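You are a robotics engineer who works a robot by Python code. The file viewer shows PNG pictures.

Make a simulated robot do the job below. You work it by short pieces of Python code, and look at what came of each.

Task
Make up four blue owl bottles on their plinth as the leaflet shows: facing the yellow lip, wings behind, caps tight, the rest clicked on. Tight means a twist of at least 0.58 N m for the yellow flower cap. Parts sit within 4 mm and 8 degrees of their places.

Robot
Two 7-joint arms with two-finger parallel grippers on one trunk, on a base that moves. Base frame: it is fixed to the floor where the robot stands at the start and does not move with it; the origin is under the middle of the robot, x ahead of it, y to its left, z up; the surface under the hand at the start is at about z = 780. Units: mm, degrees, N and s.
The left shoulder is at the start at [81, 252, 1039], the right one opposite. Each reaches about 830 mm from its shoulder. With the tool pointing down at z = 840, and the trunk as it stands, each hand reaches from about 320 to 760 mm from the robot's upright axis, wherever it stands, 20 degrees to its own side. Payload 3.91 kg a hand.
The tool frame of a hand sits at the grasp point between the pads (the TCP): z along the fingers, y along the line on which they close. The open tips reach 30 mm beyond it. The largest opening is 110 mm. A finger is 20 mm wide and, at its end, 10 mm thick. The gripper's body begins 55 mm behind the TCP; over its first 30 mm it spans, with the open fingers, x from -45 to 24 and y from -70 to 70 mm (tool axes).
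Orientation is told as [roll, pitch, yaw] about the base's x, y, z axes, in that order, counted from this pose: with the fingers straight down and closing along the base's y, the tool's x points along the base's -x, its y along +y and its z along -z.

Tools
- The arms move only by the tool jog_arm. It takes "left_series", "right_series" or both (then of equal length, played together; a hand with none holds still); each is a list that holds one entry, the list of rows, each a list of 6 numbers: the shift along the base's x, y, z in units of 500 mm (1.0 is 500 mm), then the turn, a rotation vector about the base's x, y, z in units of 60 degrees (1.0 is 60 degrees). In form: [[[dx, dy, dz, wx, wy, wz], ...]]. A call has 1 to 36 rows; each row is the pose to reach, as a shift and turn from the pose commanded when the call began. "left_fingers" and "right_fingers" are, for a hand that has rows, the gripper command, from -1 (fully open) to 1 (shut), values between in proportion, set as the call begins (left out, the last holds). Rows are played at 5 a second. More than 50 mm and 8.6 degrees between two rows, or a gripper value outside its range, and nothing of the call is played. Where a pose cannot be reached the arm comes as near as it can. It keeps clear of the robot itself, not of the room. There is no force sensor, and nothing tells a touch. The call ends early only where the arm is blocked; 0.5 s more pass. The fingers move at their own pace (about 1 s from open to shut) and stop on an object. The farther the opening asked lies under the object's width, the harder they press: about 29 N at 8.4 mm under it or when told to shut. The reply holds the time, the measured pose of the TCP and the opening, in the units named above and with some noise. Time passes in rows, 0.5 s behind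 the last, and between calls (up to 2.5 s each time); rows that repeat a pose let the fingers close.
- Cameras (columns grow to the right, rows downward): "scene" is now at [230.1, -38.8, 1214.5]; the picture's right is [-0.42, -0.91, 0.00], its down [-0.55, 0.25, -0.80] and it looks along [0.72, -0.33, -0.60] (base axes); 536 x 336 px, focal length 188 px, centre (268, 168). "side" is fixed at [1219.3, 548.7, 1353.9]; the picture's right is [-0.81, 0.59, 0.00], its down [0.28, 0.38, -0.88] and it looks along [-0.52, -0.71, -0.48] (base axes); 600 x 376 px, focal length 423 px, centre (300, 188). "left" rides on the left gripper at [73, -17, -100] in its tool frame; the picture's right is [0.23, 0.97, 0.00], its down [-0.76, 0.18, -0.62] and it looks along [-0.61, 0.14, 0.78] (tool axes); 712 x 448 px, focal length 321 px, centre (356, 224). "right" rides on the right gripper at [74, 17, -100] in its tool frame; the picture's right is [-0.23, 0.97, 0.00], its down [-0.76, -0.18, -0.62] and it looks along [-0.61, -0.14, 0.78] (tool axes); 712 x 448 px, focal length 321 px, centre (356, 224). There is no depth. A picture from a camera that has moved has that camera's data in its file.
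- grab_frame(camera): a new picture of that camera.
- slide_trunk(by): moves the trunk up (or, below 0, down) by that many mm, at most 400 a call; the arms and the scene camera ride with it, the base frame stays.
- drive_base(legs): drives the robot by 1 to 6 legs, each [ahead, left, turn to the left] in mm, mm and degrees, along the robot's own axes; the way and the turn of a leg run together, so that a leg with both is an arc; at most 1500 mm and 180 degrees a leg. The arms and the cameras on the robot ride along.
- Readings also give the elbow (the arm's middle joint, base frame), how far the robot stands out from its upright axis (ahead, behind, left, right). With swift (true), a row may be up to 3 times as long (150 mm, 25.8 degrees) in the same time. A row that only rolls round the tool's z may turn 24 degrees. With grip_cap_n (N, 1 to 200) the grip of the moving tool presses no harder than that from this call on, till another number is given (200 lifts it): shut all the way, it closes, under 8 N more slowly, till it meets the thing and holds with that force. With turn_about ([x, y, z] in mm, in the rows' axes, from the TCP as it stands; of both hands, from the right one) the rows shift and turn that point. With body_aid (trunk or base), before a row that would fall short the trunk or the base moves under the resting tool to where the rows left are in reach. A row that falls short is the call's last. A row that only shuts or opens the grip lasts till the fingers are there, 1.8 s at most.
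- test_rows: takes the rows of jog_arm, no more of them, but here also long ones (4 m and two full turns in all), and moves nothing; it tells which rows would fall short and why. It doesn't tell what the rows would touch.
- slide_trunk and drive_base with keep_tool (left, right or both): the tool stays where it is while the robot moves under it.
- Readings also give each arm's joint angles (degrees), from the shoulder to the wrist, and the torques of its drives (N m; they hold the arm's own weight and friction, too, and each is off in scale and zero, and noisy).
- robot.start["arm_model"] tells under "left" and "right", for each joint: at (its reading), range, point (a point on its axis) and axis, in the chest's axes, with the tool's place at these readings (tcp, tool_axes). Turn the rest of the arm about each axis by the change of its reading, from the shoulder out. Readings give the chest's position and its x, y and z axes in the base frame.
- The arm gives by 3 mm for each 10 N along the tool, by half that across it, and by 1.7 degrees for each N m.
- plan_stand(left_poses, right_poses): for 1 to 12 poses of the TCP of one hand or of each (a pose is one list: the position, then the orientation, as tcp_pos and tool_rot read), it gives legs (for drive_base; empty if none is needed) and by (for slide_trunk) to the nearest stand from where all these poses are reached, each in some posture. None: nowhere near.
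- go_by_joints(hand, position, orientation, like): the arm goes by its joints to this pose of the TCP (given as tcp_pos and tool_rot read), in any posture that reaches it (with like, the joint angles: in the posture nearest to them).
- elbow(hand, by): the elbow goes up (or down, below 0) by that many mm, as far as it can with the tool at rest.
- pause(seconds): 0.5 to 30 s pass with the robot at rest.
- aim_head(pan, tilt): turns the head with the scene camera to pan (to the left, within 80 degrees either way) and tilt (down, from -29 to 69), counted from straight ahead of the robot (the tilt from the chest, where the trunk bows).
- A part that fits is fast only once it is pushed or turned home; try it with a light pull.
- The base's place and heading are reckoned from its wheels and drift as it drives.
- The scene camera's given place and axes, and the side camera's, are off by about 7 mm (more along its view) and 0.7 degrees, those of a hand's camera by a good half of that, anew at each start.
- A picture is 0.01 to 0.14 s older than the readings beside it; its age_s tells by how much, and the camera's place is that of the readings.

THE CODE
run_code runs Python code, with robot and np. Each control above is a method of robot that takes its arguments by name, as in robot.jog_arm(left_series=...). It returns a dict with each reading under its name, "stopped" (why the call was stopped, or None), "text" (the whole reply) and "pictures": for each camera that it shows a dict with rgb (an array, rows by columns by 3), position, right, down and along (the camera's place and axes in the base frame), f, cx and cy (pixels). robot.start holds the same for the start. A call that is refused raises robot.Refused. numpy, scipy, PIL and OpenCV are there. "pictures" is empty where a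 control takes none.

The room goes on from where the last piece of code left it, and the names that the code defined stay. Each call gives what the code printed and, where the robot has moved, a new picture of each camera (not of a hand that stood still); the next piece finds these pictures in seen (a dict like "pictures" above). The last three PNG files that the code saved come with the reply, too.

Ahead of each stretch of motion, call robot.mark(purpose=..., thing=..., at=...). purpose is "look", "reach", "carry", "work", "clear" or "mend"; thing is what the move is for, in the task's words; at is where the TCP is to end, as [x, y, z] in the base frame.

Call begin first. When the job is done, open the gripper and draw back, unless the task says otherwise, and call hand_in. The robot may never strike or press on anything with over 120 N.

Request:
begin()

```text
The code runs in /workdir/runs/start0.
time: 0.0
left_tcp_pos: [450.0, 192.8, 1047.3]
left_tool_rot: [0.0, -0.2, 0.0]
left_gripper_width: 110.0
left_joint angles: [133.8, 40.6, -66.8, 108.4, -71.8, 115.2, -106.4]
left_joint torques: [13.81, -1.23, 6.51, -1.06, 0.14, -0.12, 0.06]
left_elbow: [342.4, 447.3, 1100.2]
right_tcp_pos: [353.9, -506.6, 1006.7]
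right_tool_rot: [0.1, 0.0, 0.1]
right_gripper_width: 109.9
right_joint angles: [60.4, 112.1, -14.0, 112.4, 113.7, -95.2, 15.8]
right_joint torques: [4.49, 12.16, 6.64, -2.3, 0.06, -0.38, 0.1]
right_elbow: [54.1, -563.3, 1153.8]
trunk travel left (down, up): [-300.0, 214.0]
robot x, y, heading: [0.8, -0.3, 0.1]
stands out: [496.0, 316.0, 522.0, 635.0]
chest position: [62.6, 0.8, 1050.0]
chest axes: [[0.8328, 0.0, -0.5536], [0.0, 1.0, 0.0], [0.5536, 0.0, 0.8328]]
head pan, tilt: [-24.5, 37.2]
at 0 s; pictures: scene, right, left, side
```

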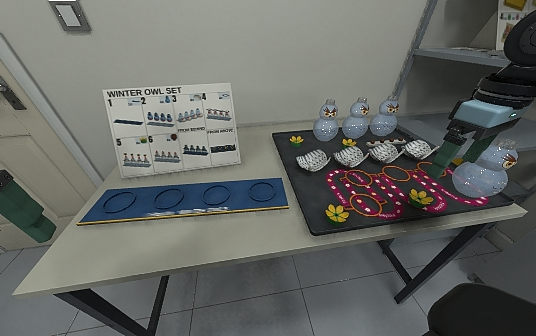

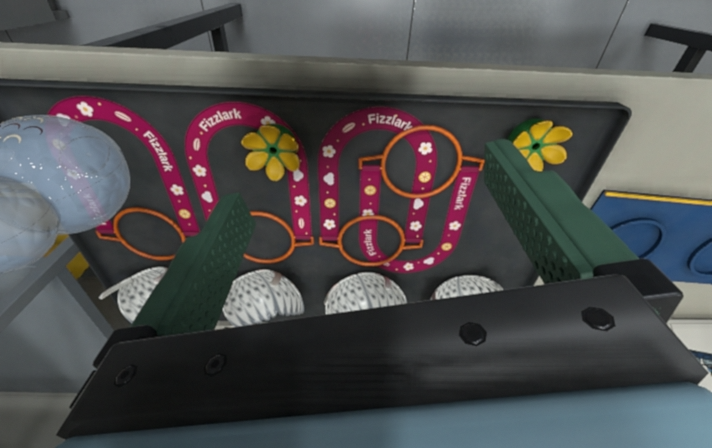

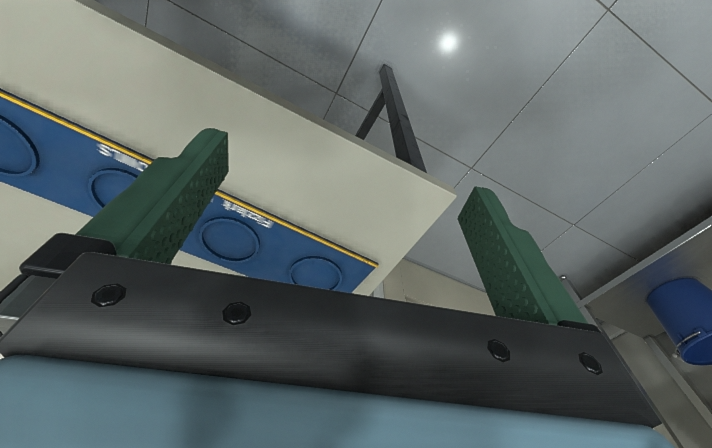

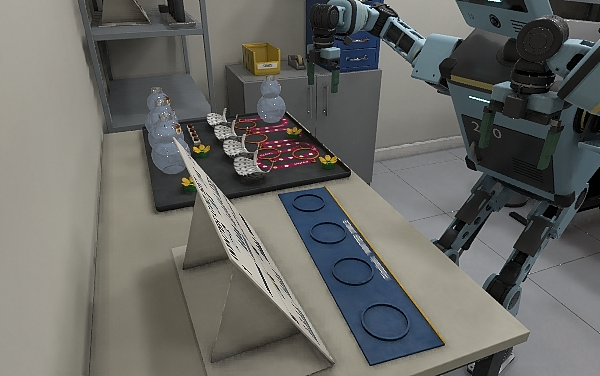

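```python
from PIL import Image
import cv2, json
P=robot.start['pictures']
for k,v in P.items(): print(k, v['rgb'].shape, {a:b for a,b in v.items() if a!='rgb'})
print([k for k in robot.start])
print(robot.start['arm_model'])
def crop(p,box,s,name):
    im=Image.fromarray(np.asarray(p['rgb']).astype(np.uint8)).crop(box)
    im=im.resize((int(im.width*s),int(im.height*s)),Image.LANCZOS); im.save(name)
crop(P['scene'],(90,70,260,190),7,'a.png')
crop(P['scene'],(260,80,536,250),5,'b.png')
crop(P['side'],(130,60,370,230),5,'c.png')
```

```text
scene (336, 536, 3) {'position': array([ 230.1,  -38.8, 1214.5]), 'right': array([-0.4152, -0.9097,  0.    ]), 'down': array([-0.5497,  0.2509, -0.7968]), 'along': array([ 0.7249, -0.3309, -0.6042]), 'f': 187.9, 'cx': 268.0, 'cy': 168.0, 'age_s': 0.114}
right (448, 712, 3) {'position': array([ 279.7, -489.9, 1107.7]), 'right': array([2.277e-01, 9.737e-01, 5.000e-04]), 'down': array([ 0.7616, -0.1784,  0.623 ]), 'along': array([ 0.6068, -0.1414, -0.7822]), 'f': 321.3, 'cx': 356.0, 'cy': 224.0, 'age_s': 0.104}
left (448, 712, 3) {'position': array([ 376.1,  175.2, 1148. ]), 'right': array([-2.268e-01,  9.740e-01,  1.000e-04]), 'down': array([0.7609, 0.1771, 0.6243]), 'along': array([ 0.608 ,  0.1416, -0.7812]), 'f': 321.3, 'cx': 356.0, 'cy': 224.0, 'age_s': 0.103}
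side (376, 600, 3) {'position': array([1219.3,  548.7, 1353.9]), 'right': array([-0.8052,  0.5931,  0.    ]), 'down': array([ 0.2818,  0.3825, -0.8799]), 'along': array([-0.5219, -0.7085, -0.4751]), 'f': 422.6, 'cx': 300.0, 'cy': 188.0, 'age_s': 0.108}
['stopped', 'text', 'time', 'left_tcp_pos', 'left_tool_rot', 'left_gripper_width', 'left_joint angles', 'left_joint torques', 'left_elbow', 'right_tcp_pos', 'right_tool_rot', 'right_gripper_width', 'right_joint angles', 'right_joint torques', 'right_elbow', 'trunk travel left (down, up)', 'robot x, y, heading', 'stands out', 'chest position', 'chest axes', 'head pan, tilt', 'pictures', 'arm_model']
{'left': {'at': [133.78, 40.56, -66.81, 108.41, -71.83, 115.16, -106.44], 'range': [[-66.0, 170.0], [-23.0, 147.0], [-147.0, 147.0], [2.0, 144.0], [-164.0, 164.0], [-115.0, 115.0], [-172.0, 172.0]], 'point': [[20.0, 182.0, 0.0], [20.0, 252.0, 0.0], [74.8, 316.9, 52.5], [207.3, 447.5, 195.9], [222.3, 374.0, 266.2], [217.6, 192.7, 369.8], [248.1, 192.7, 324.1]], 'axis': [[0.0, -1.0, 0.0], [-0.6919, 0.0, 0.722], [-0.5485, -0.6502, -0.5256], [0.8208, -0.2992, -0.4865], [0.0223, 0.868, -0.4961], [0.7982, 0.2833, 0.5316], [-0.5543, 0.0001, 0.8323]], 'slides': [False, False, False, False, False, False, False], 'tcp': [322.9, 192.7, 211.7], 'tool_axes': [[-0.8323, -0.0003, -0.5543], [-0.0001, 1.0, -0.0003], [0.5543, -0.0001, -0.8323]]}, 'right': {'at': [60.36, 112.06, -13.95, 112.44, 113.71, -95.23, 15.75], 'range': [[-66.0, 170.0], [-23.0, 147.0], [-147.0, 147.0], [2.0, 144.0], [-164.0, 164.0], [-115.0, 115.0], [-172.0, 172.0]], 'point': [[20.0, -182.0, 0.0], [20.0, -252.0, 0.0], [-12.6, -344.5, 18.5], [-68.4, -563.1, 83.8], [3.7, -563.3, 157.0], [159.9, -506.9, 283.7], [190.4, -506.9, 237.9]], 'axis': [[0.0, -1.0, 0.0], [-0.4945, 0.0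, -0.8692], [-0.3265, -0.9268, 0.1858], [-0.6625, 0.3645, 0.6543], [0.7477, 0.2701, 0.6066], [0.2258, -0.9625, 0.1502], [0.5537, -0.0001, -0.8327]], 'slides': [False, False, False, False, False, False, False], 'tcp': [265.1, -506.9, 125.5], 'tool_axes': [[-0.8327, 0.0003, -0.5537], [0.0003, 1.0, 0.0001], [0.5537, -0.0001, -0.8327]]}}
at 0 s; pictures: a.png, b.png, c.png
```

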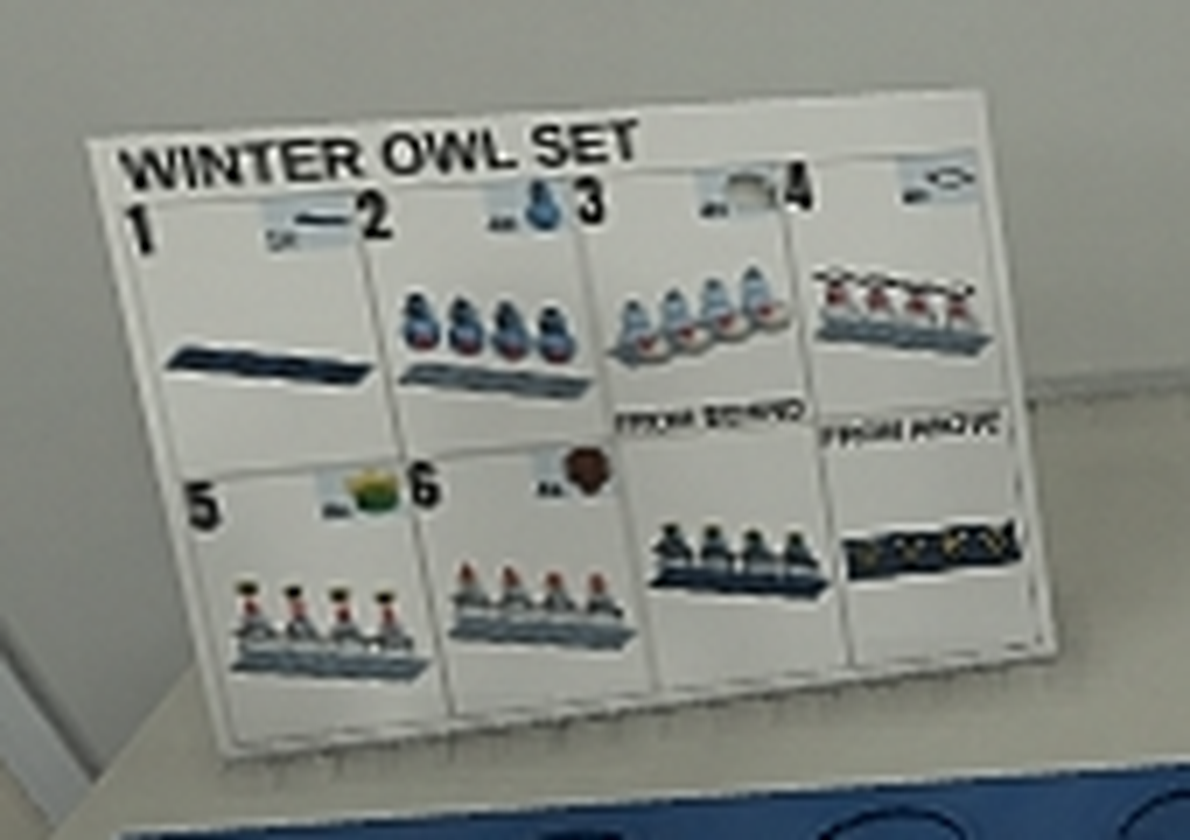

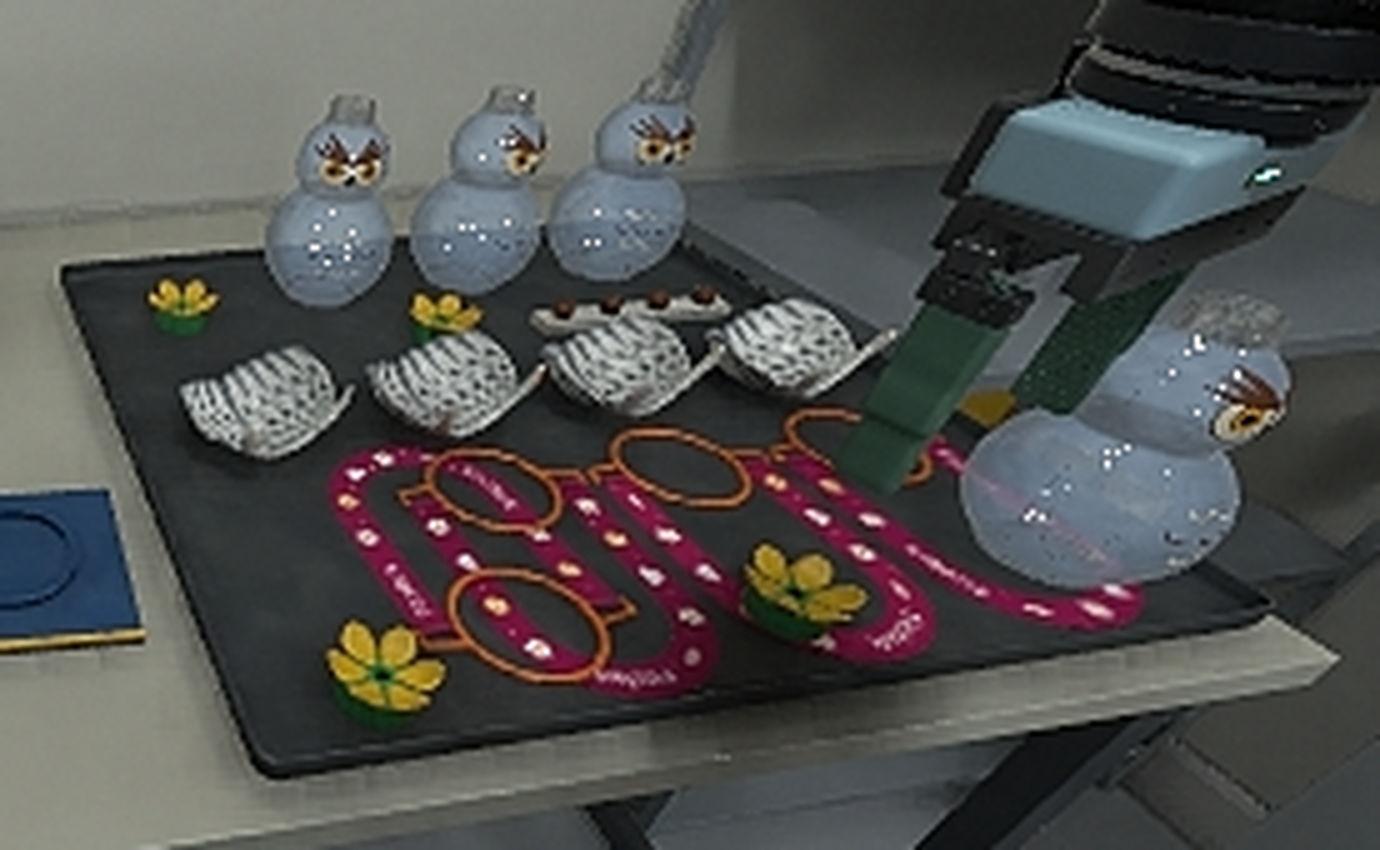

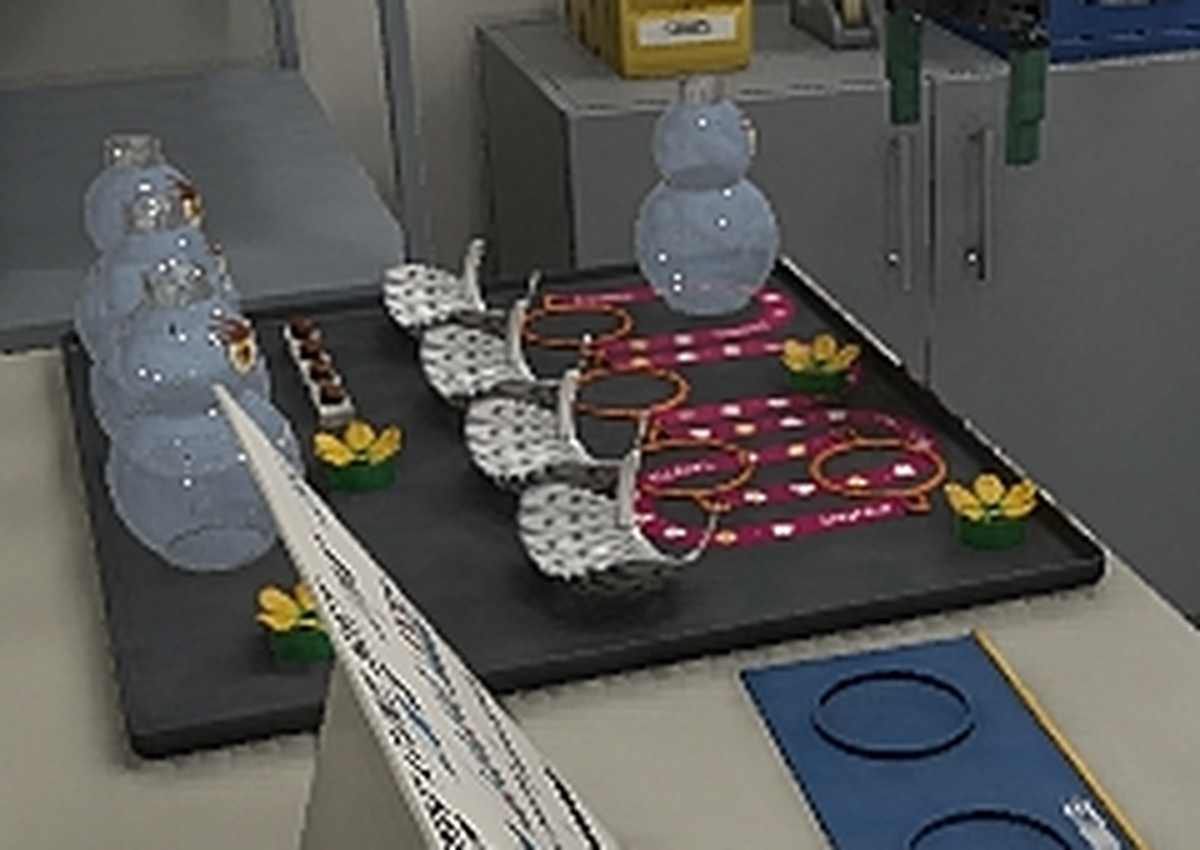

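```python
np.set_printoptions(precision=1,suppress=True,linewidth=150)
def ray(p,u,v):
    d=np.array(p['along'])+np.array(p['right'])*(u-p['cx'])/p['f']+np.array(p['down'])*(v-p['cy'])/p['f']
    return np.array(p['position'],float),d/np.linalg.norm(d)
def onz(p,u,v,z):
    o,d=ray(p,u,v); return o+d*(z-o[2])/d[2]
def proj(p,X):
    X=np.asarray(X,float)-np.array(p['position']); z=X@np.array(p['along'])
    return np.stack([p['cx']+p['f']*(X@np.array(p['right']))/z,p['cy']+p['f']*(X@np.array(p['down']))/z],-1)
def tri(*obs):
    A=np.zeros((3,3));b=np.zeros(3);R=[]
    for p,u,v in obs:
        o,d=ray(p,u,v);M=np.eye(3)-np.outer(d,d);A+=M;b+=M@o;R.append((o,M))
    X=np.linalg.solve(A,b); return X,[round(float(np.linalg.norm(M@(X-o))),1) for o,M in R]
def avg(cam,n=8):
    fr=[robot.grab_frame(camera=cam)['pictures'][cam] for i in range(n)]
    p=dict(fr[-1]); p['rgb']=np.mean([f['rgb'].astype(float) for f in fr],0).round().astype(np.uint8); return p
S0=avg('scene');D0=avg('side');R0=avg('right');L0=avg('left')
crop(S0,(95,75,250,185),8,'a.png')
crop(R0,(0,60,712,350),2.2,'b.png')
crop(D0,(130,100,470,376),4,'c.png')
for n,(u,v) in dict(pl_fl=(77,224),pl_fr=(289,208),pl_br=(282,178),pl_bl=(107,189),r1=(120,202),r2=(169,198),r3=(217,195),r4=(262,191),tab_fl=(14,293),tab_fr=(527,212),tray_fl=(314,235),tray_bl=(272,133),tray_fr=(514,202),leaf_bl=(122,179),leaf_br=(241,164)).items():
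    print(n,onz(S0,u,v,780))
for n,(u,v) in dict(pl_fl=(444,344),pl_fr=(326,187),pl_br=(278,194),pl_bl=(371,365),r1=(385,321),r2=(352,271),r3=(327,233),r4=(308,203),tab_fl=(529,332),tray_fl=(350,173),tray_bl=(157,210)).items():
    print(n,onz(D0,u,v,780))
```

```text
pl_fl [737.6 306.3 780. ]
pl_fr [ 545.4 -251.7  780. ]
pl_br [ 676.8 -297.7  780. ]
pl_bl [868.9 259.9 780. ]
r1 [783.1 211.4 780. ]
r2 [738.5  73.2 780. ]
r3 [688.7 -67.8 780. ]
r4 [ 645.5 -206.7  780. ]
tab_fl [582.7 369.4 780. ]
tab_fr [ 243.2 -877.3  780. ]
tray_fl [ 439.1 -265.8  780. ]
tray_bl [1010.3 -417.3  780. ]
tray_fr [ 277.6 -896.   780. ]
leaf_bl [907.9 222.  780. ]
leaf_br [ 819.3 -190.9  780. ]
pl_fl [722.6 286.7 780. ]
pl_fr [ 525.2 -267.7  780. ]
pl_br [ 659.1 -315.2  780. ]
pl_bl [852.5 243.5 780. ]
r1 [765.1 190.9 780. ]
r2 [718.3  52.3 780. ]
r3 [671.1 -86.8 780. ]
r4 [ 621.8 -226.2  780. ]
tab_fl [580.8 358.5 780. ]
tray_fl [ 408.4 -294.2  780. ]
tray_bl [ 960.7 -431.1  780. ]
at 0 s; pictures: a.png, b.png, c.png
```

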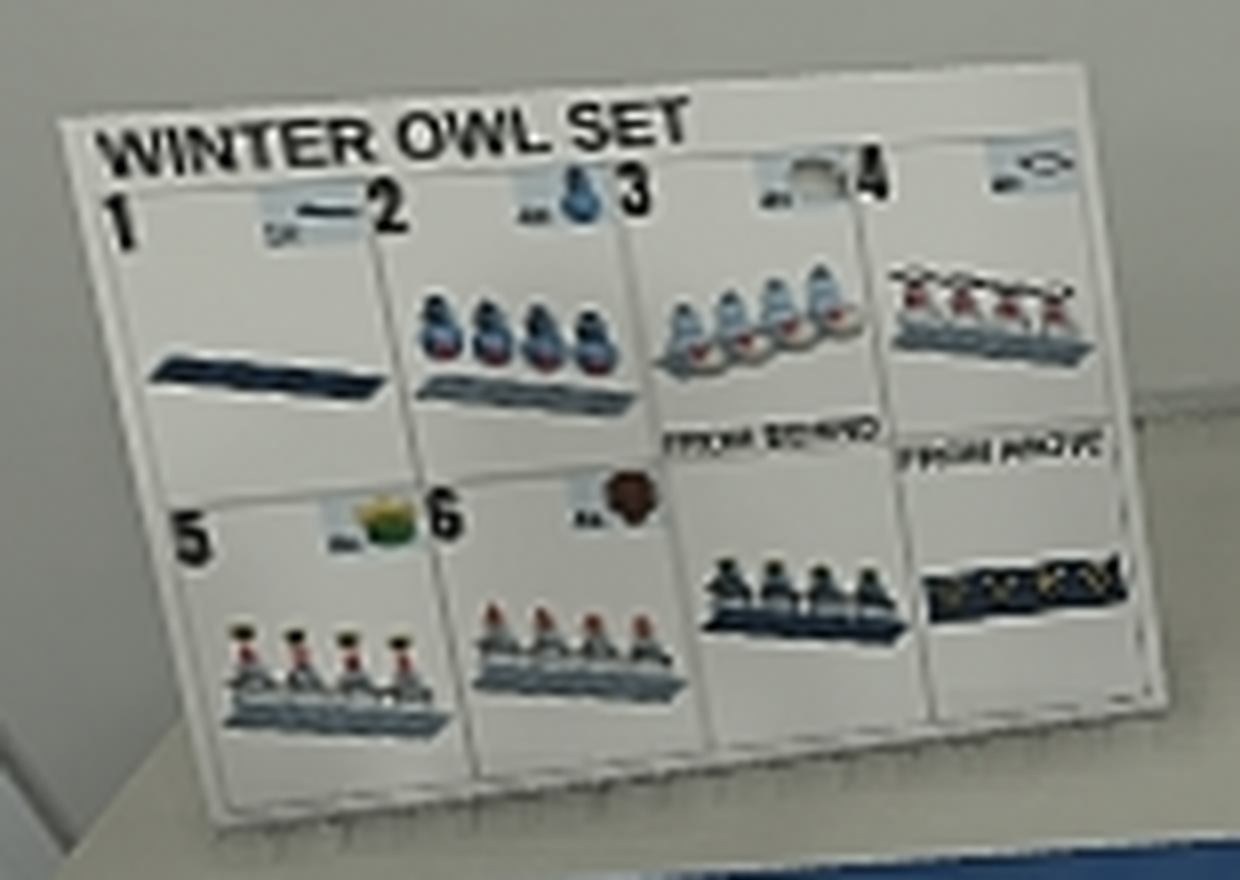

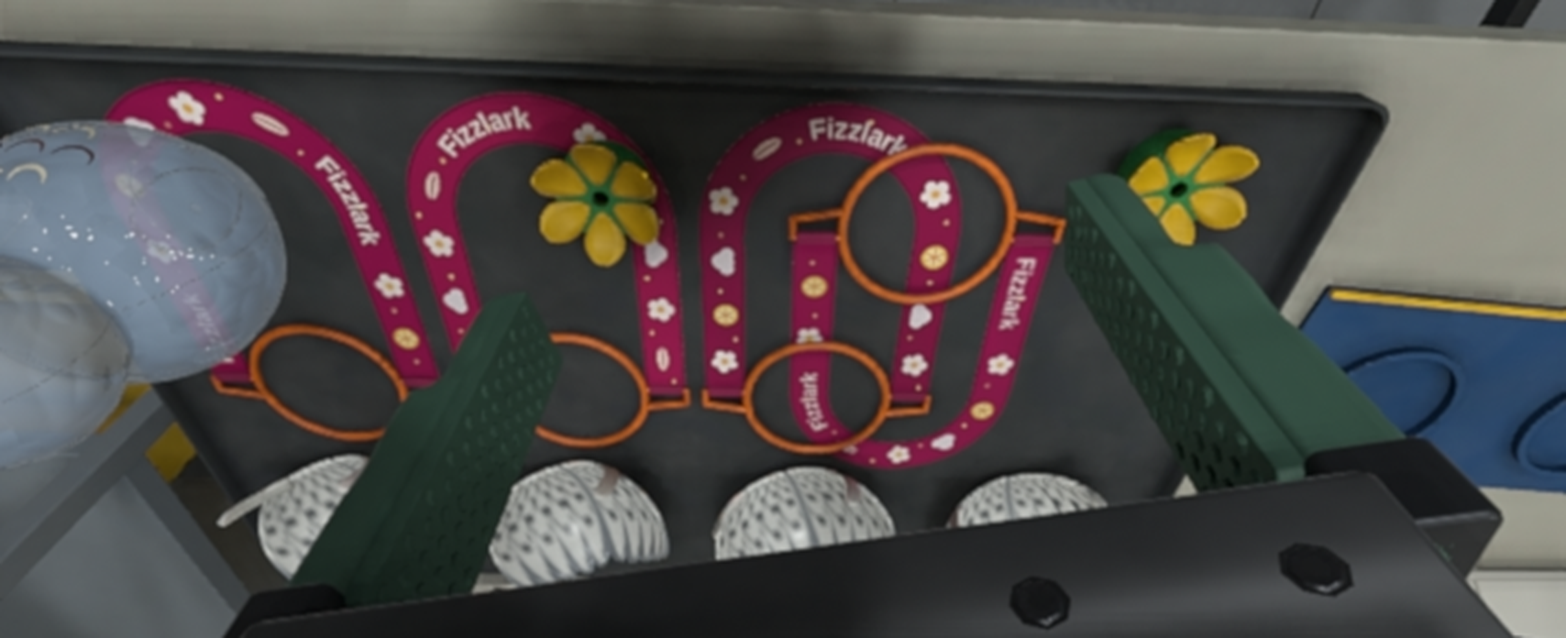

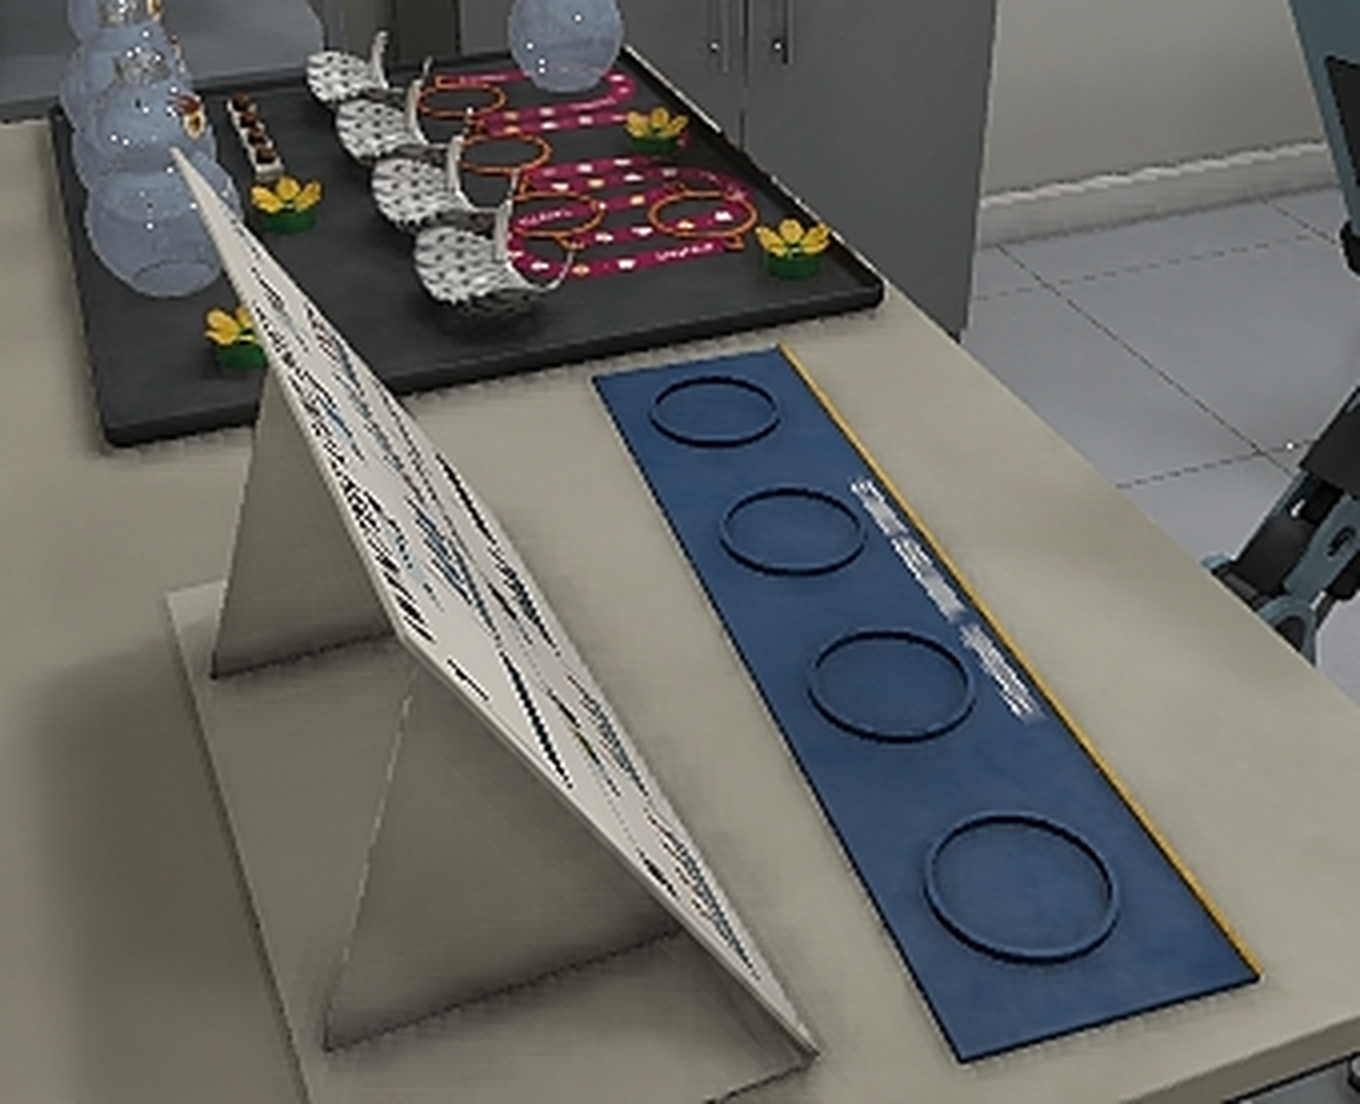

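```python
import time
from scipy.spatial.transform import Rotation as Rot
lf={}
for n,(a,b) in dict(tl=((102.5,89.6),(230.5,259)),tr=((230.6,83),(173.5,137)),bl=((122,178.6),(334,363))).items():
    lf[n]=tri((S0,*a),(D0,*b)); print(n,lf[n])
for n,(a,b) in dict(r1=((120,202),(385,321)),r2=((169,198),(352,271)),r3=((217,195),(327,233)),r4=((262,191),(308,203)),pl_fl=((77,224),(444,344)),pl_fr=((289,208),(326,187)),
   bA_top=((330.5,99.5),(165.5,112)),bB_top=((362.5,98),(161,98)),bC_top=((393,96),(156.5,87.5)),bD_top=((507,140),(271,75.5)),
   cap1=((336.5,214),(328,160.5)),cap2=((419.5,197.5),(294,131.5)),cap3=((296.5,140.5),(190,182)),cap4=((349,143.5),(201.5,150))).items():
    print(n,tri((S0,*a),(D0,*b)))
print('cap1',tri((S0,336.5,214),(D0,328,160.5),(R0,536,145.5)))
print('cap2',tri((S0,419.5,197.5),(D0,294,131.5),(R0,272.5,149.5)))
print('ring1',tri((S0,365.6,205),(D0,305.7,153.8),(R0,421.5,162)))
print('ring2',tri((S0,358.5,178),(D0,268,153.6),(R0,371.5,240.5)))
print(robot.start['text'])
print([a for a in dir(robot) if not a.startswith('_')])
```

```text
tl (array([1050.9,  186.8, 1047.2]), [2.3, 2.3])
tr (array([ 958.9, -221.1, 1047.7]), [1.5, 1.5])
bl (array([901.2, 214.4, 788.3]), [4.2, 4.2])
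r1 (array([772.1, 201.8, 790.9]), [4.3, 4.3])
r2 (array([728. ,  67.1, 791.9]), [4.0, 4.0])
r3 (array([681.2, -70.2, 790.4]), [3.9, 3.9])
r4 (array([ 636. , -204.5,  792.8]), [2.9, 2.9])
pl_fl (array([728.4, 294.7, 789.6]), [4.4, 4.4])
pl_fr (array([ 539.2, -248.7,  790.9]), [2.3, 2.3])
bA_top (array([ 841.8, -602.8,  973.4]), [2.7, 2.7])
bB_top (array([ 803.6, -741.2,  973.4]), [3.6, 3.6])
bC_top (array([ 768.2, -881.7,  972.2]), [1.7, 1.7])
bD_top (array([ 367.3, -789.9,  975.2]), [0.2, 0.2])
cap1 (array([ 452.8, -344.5,  812.9]), [3.1, 3.1])
cap2 (array([ 397.1, -601.8,  816.3]), [2.0, 2.0])
cap3 (array([ 849.6, -462.2,  811.2]), [3.7, 3.7])
cap4 (array([ 729.2, -650.3,  812.5]), [2.4, 2.4])
cap1 (array([ 453. , -346.4,  811.6]), [3.7, 3.0, 1.7])
cap2 (array([ 396.9, -601.4,  816.3]), [1.7, 2.3, 0.6])
ring1 (array([ 453.5, -457.9,  795.6]), [3.2, 2.3, 1.3])
ring2 (array([ 552.4, -532. ,  795.9]), [2.6, 1.9, 0.9])
time: 0.0
left_tcp_pos: [450.0, 192.8, 1047.3]
left_tool_rot: [0.0, -0.2, 0.0]
left_gripper_width: 110.0
left_joint angles: [133.8, 40.6, -66.8, 108.4, -71.8, 115.2, -106.4]
left_joint torques: [13.81, -1.23, 6.51, -1.06, 0.14, -0.12, 0.06]
left_elbow: [342.4, 447.3, 1100.2]
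right_tcp_pos: [353.9, -506.6, 1006.7]
right_tool_rot: [0.1, 0.0, 0.1]
right_gripper_width: 109.9
right_joint angles: [60.4, 112.1, -14.0, 112.4, 113.7, -95.2, 15.8]
right_joint torques: [4.49, 12.16, 6.64, -2.3, 0.06, -0.38, 0.1]
right_elbow: [54.1, -563.3, 1153.8]
trunk travel left (down, up): [-300.0, 214.0]
robot x, y, heading: [0.8, -0.3, 0.1]
stands out: [496.0, 316.0, 522.0, 635.0]
chest position: [62.6, 0.8, 1050.0]
chest axes: [[0.8328, 0.0, -0.5536], [0.0, 1.0, 0.0], [0.5536, 0.0, 0.8328]]
head pan, tilt: [-24.5, 37.2]
['Refused', 'start']
at 0 s; pictures: none, as the robot has not moved
```

```python
th=np.radians(-16.0); U=np.array([np.cos(th),np.sin(th),0]); V=np.array([-np.sin(th),np.cos(th),0]); Z=np.array([0,0,1.])
def uv(X): X=np.asarray(X,float); return np.array([X@U,X@V,X[2]])
def xyz(u,v,z): return u*U+v*V+z*Z
for n,(u,v,z) in dict(legR_foot=(397,302,0),legR_b=(380,243,0),legL_b=(165,278,0),legL_f=(150,336,0),chair1=(428,318,470),chair2=(462,284,470),chair3=(500,288,470),chair4=(436,336,470)).items():
    print(n,uv(onz(S0,u,v,z)))
print('L foot',uv(onz(L0,386,67,0)),uv(onz(L0,420,170,0)))
print('R foot',uv(onz(R0,238,8,0)),uv(onz(R0,650,28,0)))
crop(S0,(0,200,536,336),3,'a.png')
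crop(D0,(380,0,600,376),3,'b.png')
R0m=np.diag([-1.,1,-1])
def Rrpy(r): return Rot.from_euler('xyz',r,degrees=True).as_matrix()@R0m
def rpy(R): return Rot.from_matrix(R@R0m.T).as_euler('xyz',degrees=True)
AM=robot.start['arm_model']
def fk(hand,q,full=False):
    m=AM[hand]; R=np.eye(3); t=np.zeros(3); pts=[];axs=[]
    for i in range(7):
        a=np.array(m['axis'][i]);a=a/np.linalg.norm(a);p=np.array(m['point'][i])
        pts.append(R@p+t);axs.append(R@a)
        Ri=Rot.from_rotvec(a*np.radians(q[i]-m['at'][i])).as_matrix()
        t=t+R@(p-Ri@p); R=R@Ri
    T=np.array(m['tool_axes']).T
    out=(R@np.array(m['tcp'])+t,R@T)
    return out+(np.array(pts),np.array(axs)) if full else out
st=robot.start
C=np.array(st['chest axes']).T;c0=np.array(st['chest position'])
for h in ('left','right'):
    p,R=fk(h,st[h+'_joint angles']); print(c0+C@p,rpy(C@R))
```

```text
legR_foot [ 501.2 -733.4    0. ]
legR_b [ 839.1 -858.7    0. ]
legL_b [821.2 566.4   0. ]
legL_f [551.9 563.8   0. ]
chair1 [ 342.7 -507.4  470. ]
chair2 [ 412.5 -710.1  470. ]
chair3 [ 381.2 -831.4  470. ]
chair4 [ 300.4 -495.4  470. ]
L foot [489.1 483.    0. ] [745.7 808.3   0. ]
R foot [ 510.2 -727.     0. ] [499.6 485.    0. ]
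[ 448.7  193.9 1047.7] [ 0.  -0.   0.1]
[ 352.9 -506.5 1007.9] [-0.  -0.  -0.1]
at 0 s; pictures: a.png, b.png
```

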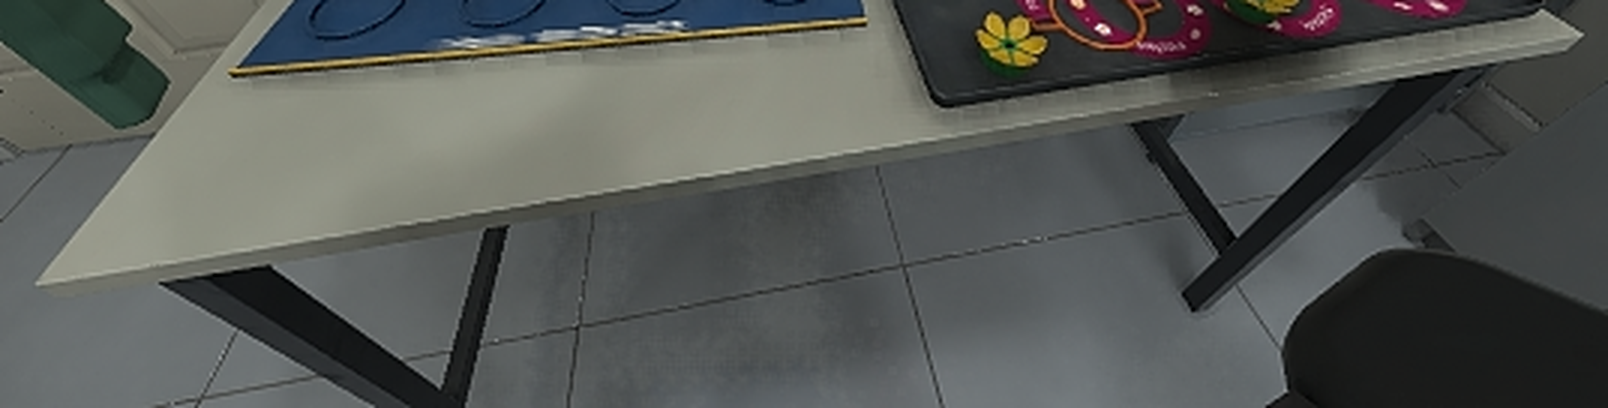

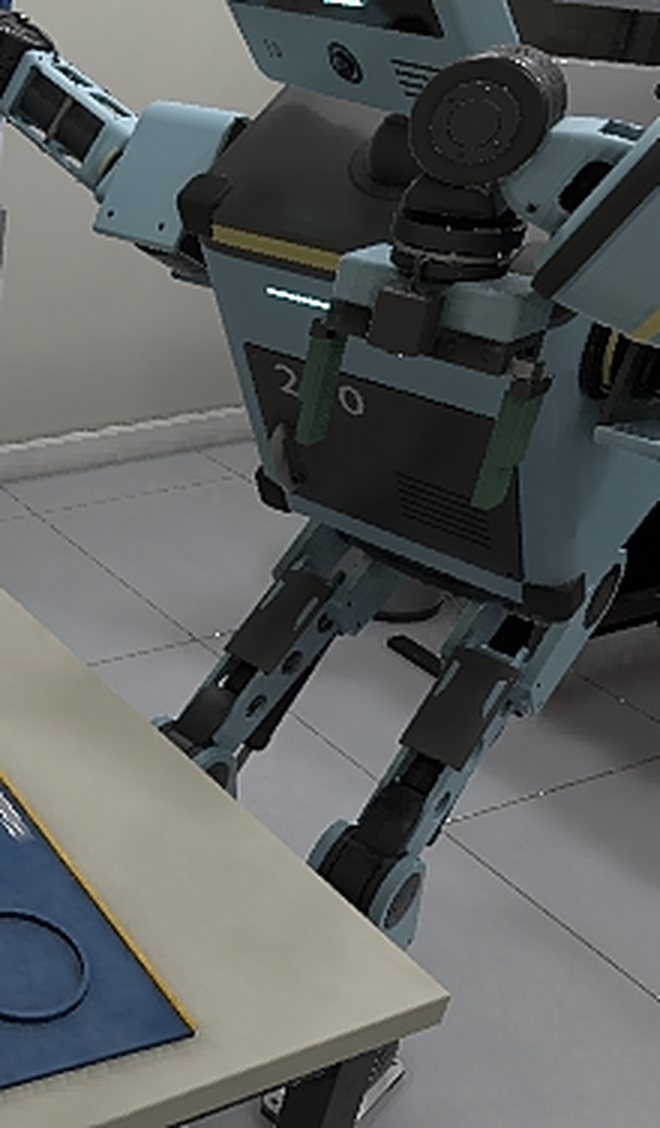

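```python
def ony(p,u,v,y):
    o,d=ray(p,u,v); return o+d*(y-o[1])/d[1]
for y in (110,140,170):
    print(y,'hip',ony(D0,565,200,y),ony(D0,470,163,-y),'knee',ony(D0,497,285,y),ony(D0,436,243,-y),'chest',ony(D0,443,70,-y-50))
def Rz(a): return Rot.from_euler('z',a,degrees=True).as_matrix()
def tool(az,tilt=0,roll=0):
    # az: heading in the table frame, tilt: from straight down toward that heading, roll about tool z
    return Rz(az-16)@Rot.from_euler('y',-tilt,degrees=True).as_matrix()@R0m@Rz(roll)
def rel(stand,p,R):
    # pose as seen from a robot at the origin if it stood at stand (u,v,heading in table frame)
    B=Rz(stand[2]-16); o=xyz(stand[0],stand[1],0); return B.T@(p-o),B.T@R
def ps(hand,stand,p,R):
    p2,R2=rel(stand,p,R)
    r=robot.plan_stand(**{hand+'_poses':[list(map(float,p2))+list(map(float,rpy(R2)))]})
    return r['text']
stand=(290,40,10)
for n,(p,az,t) in dict(r1=((686,407,945),45,40),r2=((681,265,945),30,30),r4=((668,-22,945),0,20),A=((975,-348,940),-15,40),B=((977,-491,940),-25,45),C=((981,-636,940),-35,70),D=((571,-658,940),-20,10)).items():
    print(n,ps('right',stand,xyz(*p),tool(az,t)))
```

```text
110 hip [-152.9  110.   680.4] [  65.9 -110.   788.1] knee [158.2 110.  491. ] [ 171.3 -110.   523.8] chest [ 212.6 -160.  1089.4]
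140 hip [-59.1 140.  726.4] [  13.3 -140.   762.4] knee [230.8 140.  550. ] [ 123.6 -140.   486. ] chest [ 170.  -190.  1078.2]
170 hip [ 34.8 170.  772.5] [ -39.2 -170.   736.6] knee [303.3 170.  609. ] [  75.8 -170.   448.1] chest [ 127.4 -220.  1067. ]
r1 legs: [[0.0, 75.0, 0.0]]
by: 0.0
r2 legs: []
by: 0.0
r4 legs: []
by: 0.0
A legs: []
by: 0.0
B legs: []
by: 0.0
C legs: [[75.0, 0.0, 0.0]]
by: 0.0
D legs: []
by: 0.0
at 0 s; pictures: scene, side
```

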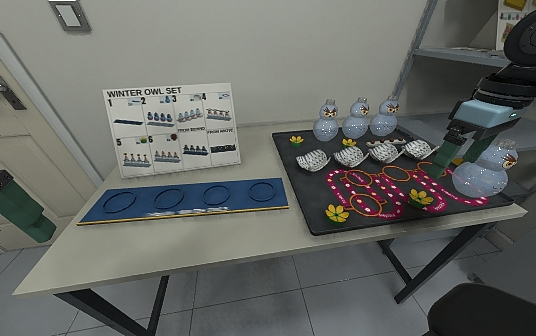

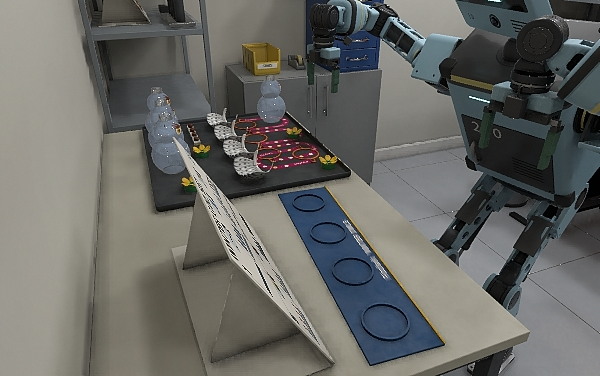

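```python
from scipy.spatial.transform import Slerp
LAST={'r':robot.start}
def upd(r):
    LAST['r']=r; return r
def pose(hand,r=None):
    r=r or LAST['r']; return np.array(r[hand+'_tcp_pos'],float),Rrpy(r[hand+'_tool_rot'])
def show(r=None,hands=('left','right')):
    r=r or LAST['r']
    print('t',r['time'],'stopped',r['stopped'],'base',r['robot x, y, heading'],'chest',r['chest position'])
    for h in hands:
        p,R=pose(h,r); print(' ',h,'uvz',uv(p),'rot',r[h+'_tool_rot'],'w',r[h+'_gripper_width'],'q',r[h+'_joint angles'],'tq',r[h+'_joint torques'])
def leg_to(u,v,hd):
    x,y,h=LAST['r']['robot x, y, heading']; d=xyz(u,v,0)[:2]-np.array([x,y]); dt=(hd-16)-h
    a=np.radians(h+dt/2); s=np.sinc(np.radians(dt/2)/np.pi)
    return [float((np.cos(a)*d[0]+np.sin(a)*d[1])/s),float((-np.sin(a)*d[0]+np.cos(a)*d[1])/s),float(dt)]
def drive(u,v,hd=0,**k):
    r=upd(robot.drive_base(legs=[leg_to(u,v,hd)],**k)); show(r); return r
def mark(purpose,thing,at): robot.mark(purpose=purpose,thing=thing,at=[float(a) for a in at])
mark('reach','blue owl bottle',xyz(604,-527,1007))
r=drive(250,-20,0)
print(r['text'])
```

```text
t 2.2 stopped None base [225.8, -86.9, -15.8] chest [293.1, -105.5, 1049.3]
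  left uvz [ 694.5  175.4 1046.7] rot [0.0, 0.0, -15.6] w 110.0 q [133.8, 40.6, -66.8, 108.4, -71.8, 115.2, -106.4] tq [14.11, -1.23, 7.03, -1.57, 0.06, -0.09, 0.05]
  right uvz [ 603.3 -526.5 1008. ] rot [0.0, 0.0, -15.6] w 109.9 q [60.4, 112.1, -14.0, 112.4, 113.7, -95.2, 15.8] tq [3.83, 11.98, 6.33, -2.11, 0.08, -0.46, 0.06]
time: 2.2
left_tcp_pos: [716.0, -22.8, 1046.7]
left_tool_rot: [0.0, 0.0, -15.6]
left_gripper_width: 110.0
left_joint angles: [133.8, 40.6, -66.8, 108.4, -71.8, 115.2, -106.4]
left_joint torques: [14.11, -1.23, 7.03, -1.57, 0.06, -0.09, 0.05]
left_elbow: [680.2, 248.9, 1099.1]
right_tcp_pos: [434.8, -672.4, 1008.0]
right_tool_rot: [0.0, 0.0, -15.6]
right_gripper_width: 109.9
right_joint angles: [60.4, 112.1, -14.0, 112.4, 113.7, -95.2, 15.8]
right_joint torques: [3.83, 11.98, 6.33, -2.11, 0.08, -0.46, 0.06]
right_elbow: [131.5, -646.0, 1160.0]
trunk travel left (down, up): [-300.0, 214.0]
robot x, y, heading: [225.8, -86.9, -15.8]
stands out: [496.0, 315.0, 521.0, 635.0]
chest position: [293.1, -105.5, 1049.3]
chest axes: [[0.8018, -0.2244, -0.5539], [0.2696, 0.963, 0.0001], [0.5333, -0.1494, 0.8326]]
head pan, tilt: [-24.5, 37.2]
at 2 s; pictures: scene, right, left, side
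```

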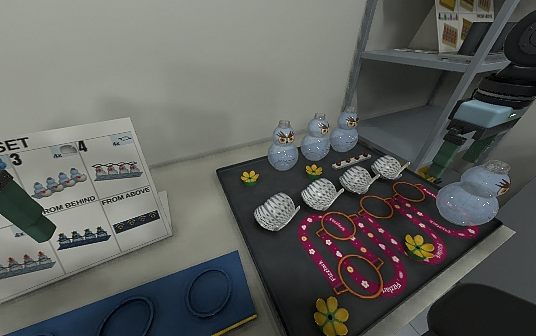

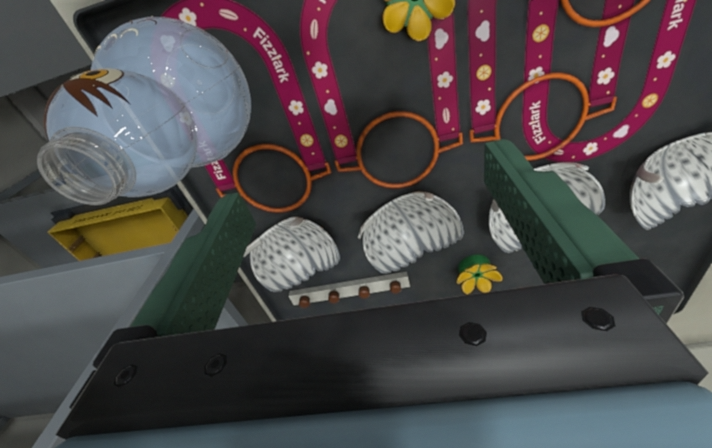

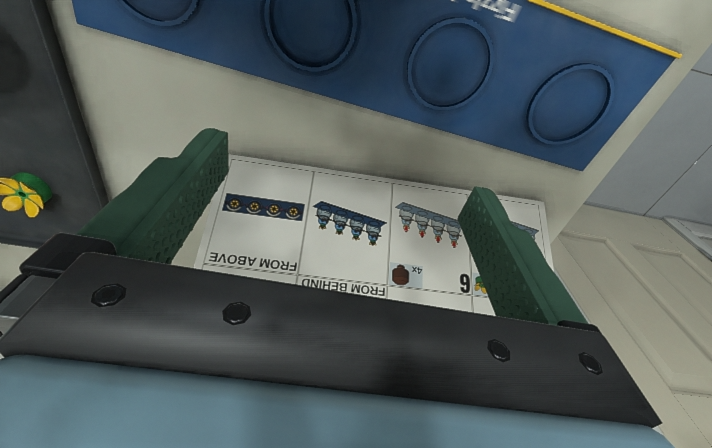

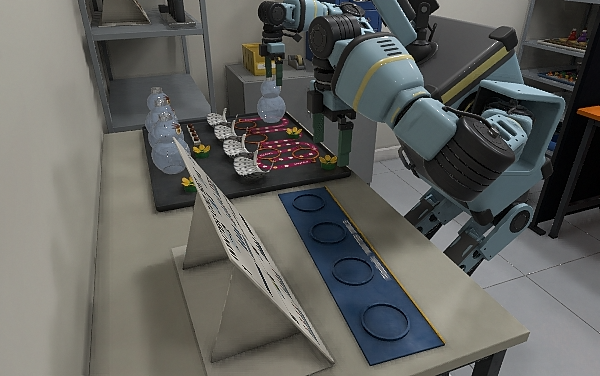

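```python
S1=avg('scene');D1=avg('side');R1=avg('right');L1=avg('left')
def crop(p,box,s,name,flip=False):
    im=Image.fromarray(np.asarray(p['rgb']).astype(np.uint8)).crop(box)
    im=im.resize((int(im.width*s),int(im.height*s)),Image.LANCZOS)
    if flip: im=im.rotate(180)
    im.save(name)
crop(L1,(210,160,480,300),6,'a.png',True)
crop(S1,(0,120,180,290),7,'b.png')
crop(S1,(230,100,440,250),7,'c.png')
```

```text
at 2 s; pictures: a.png, b.png, c.png
```

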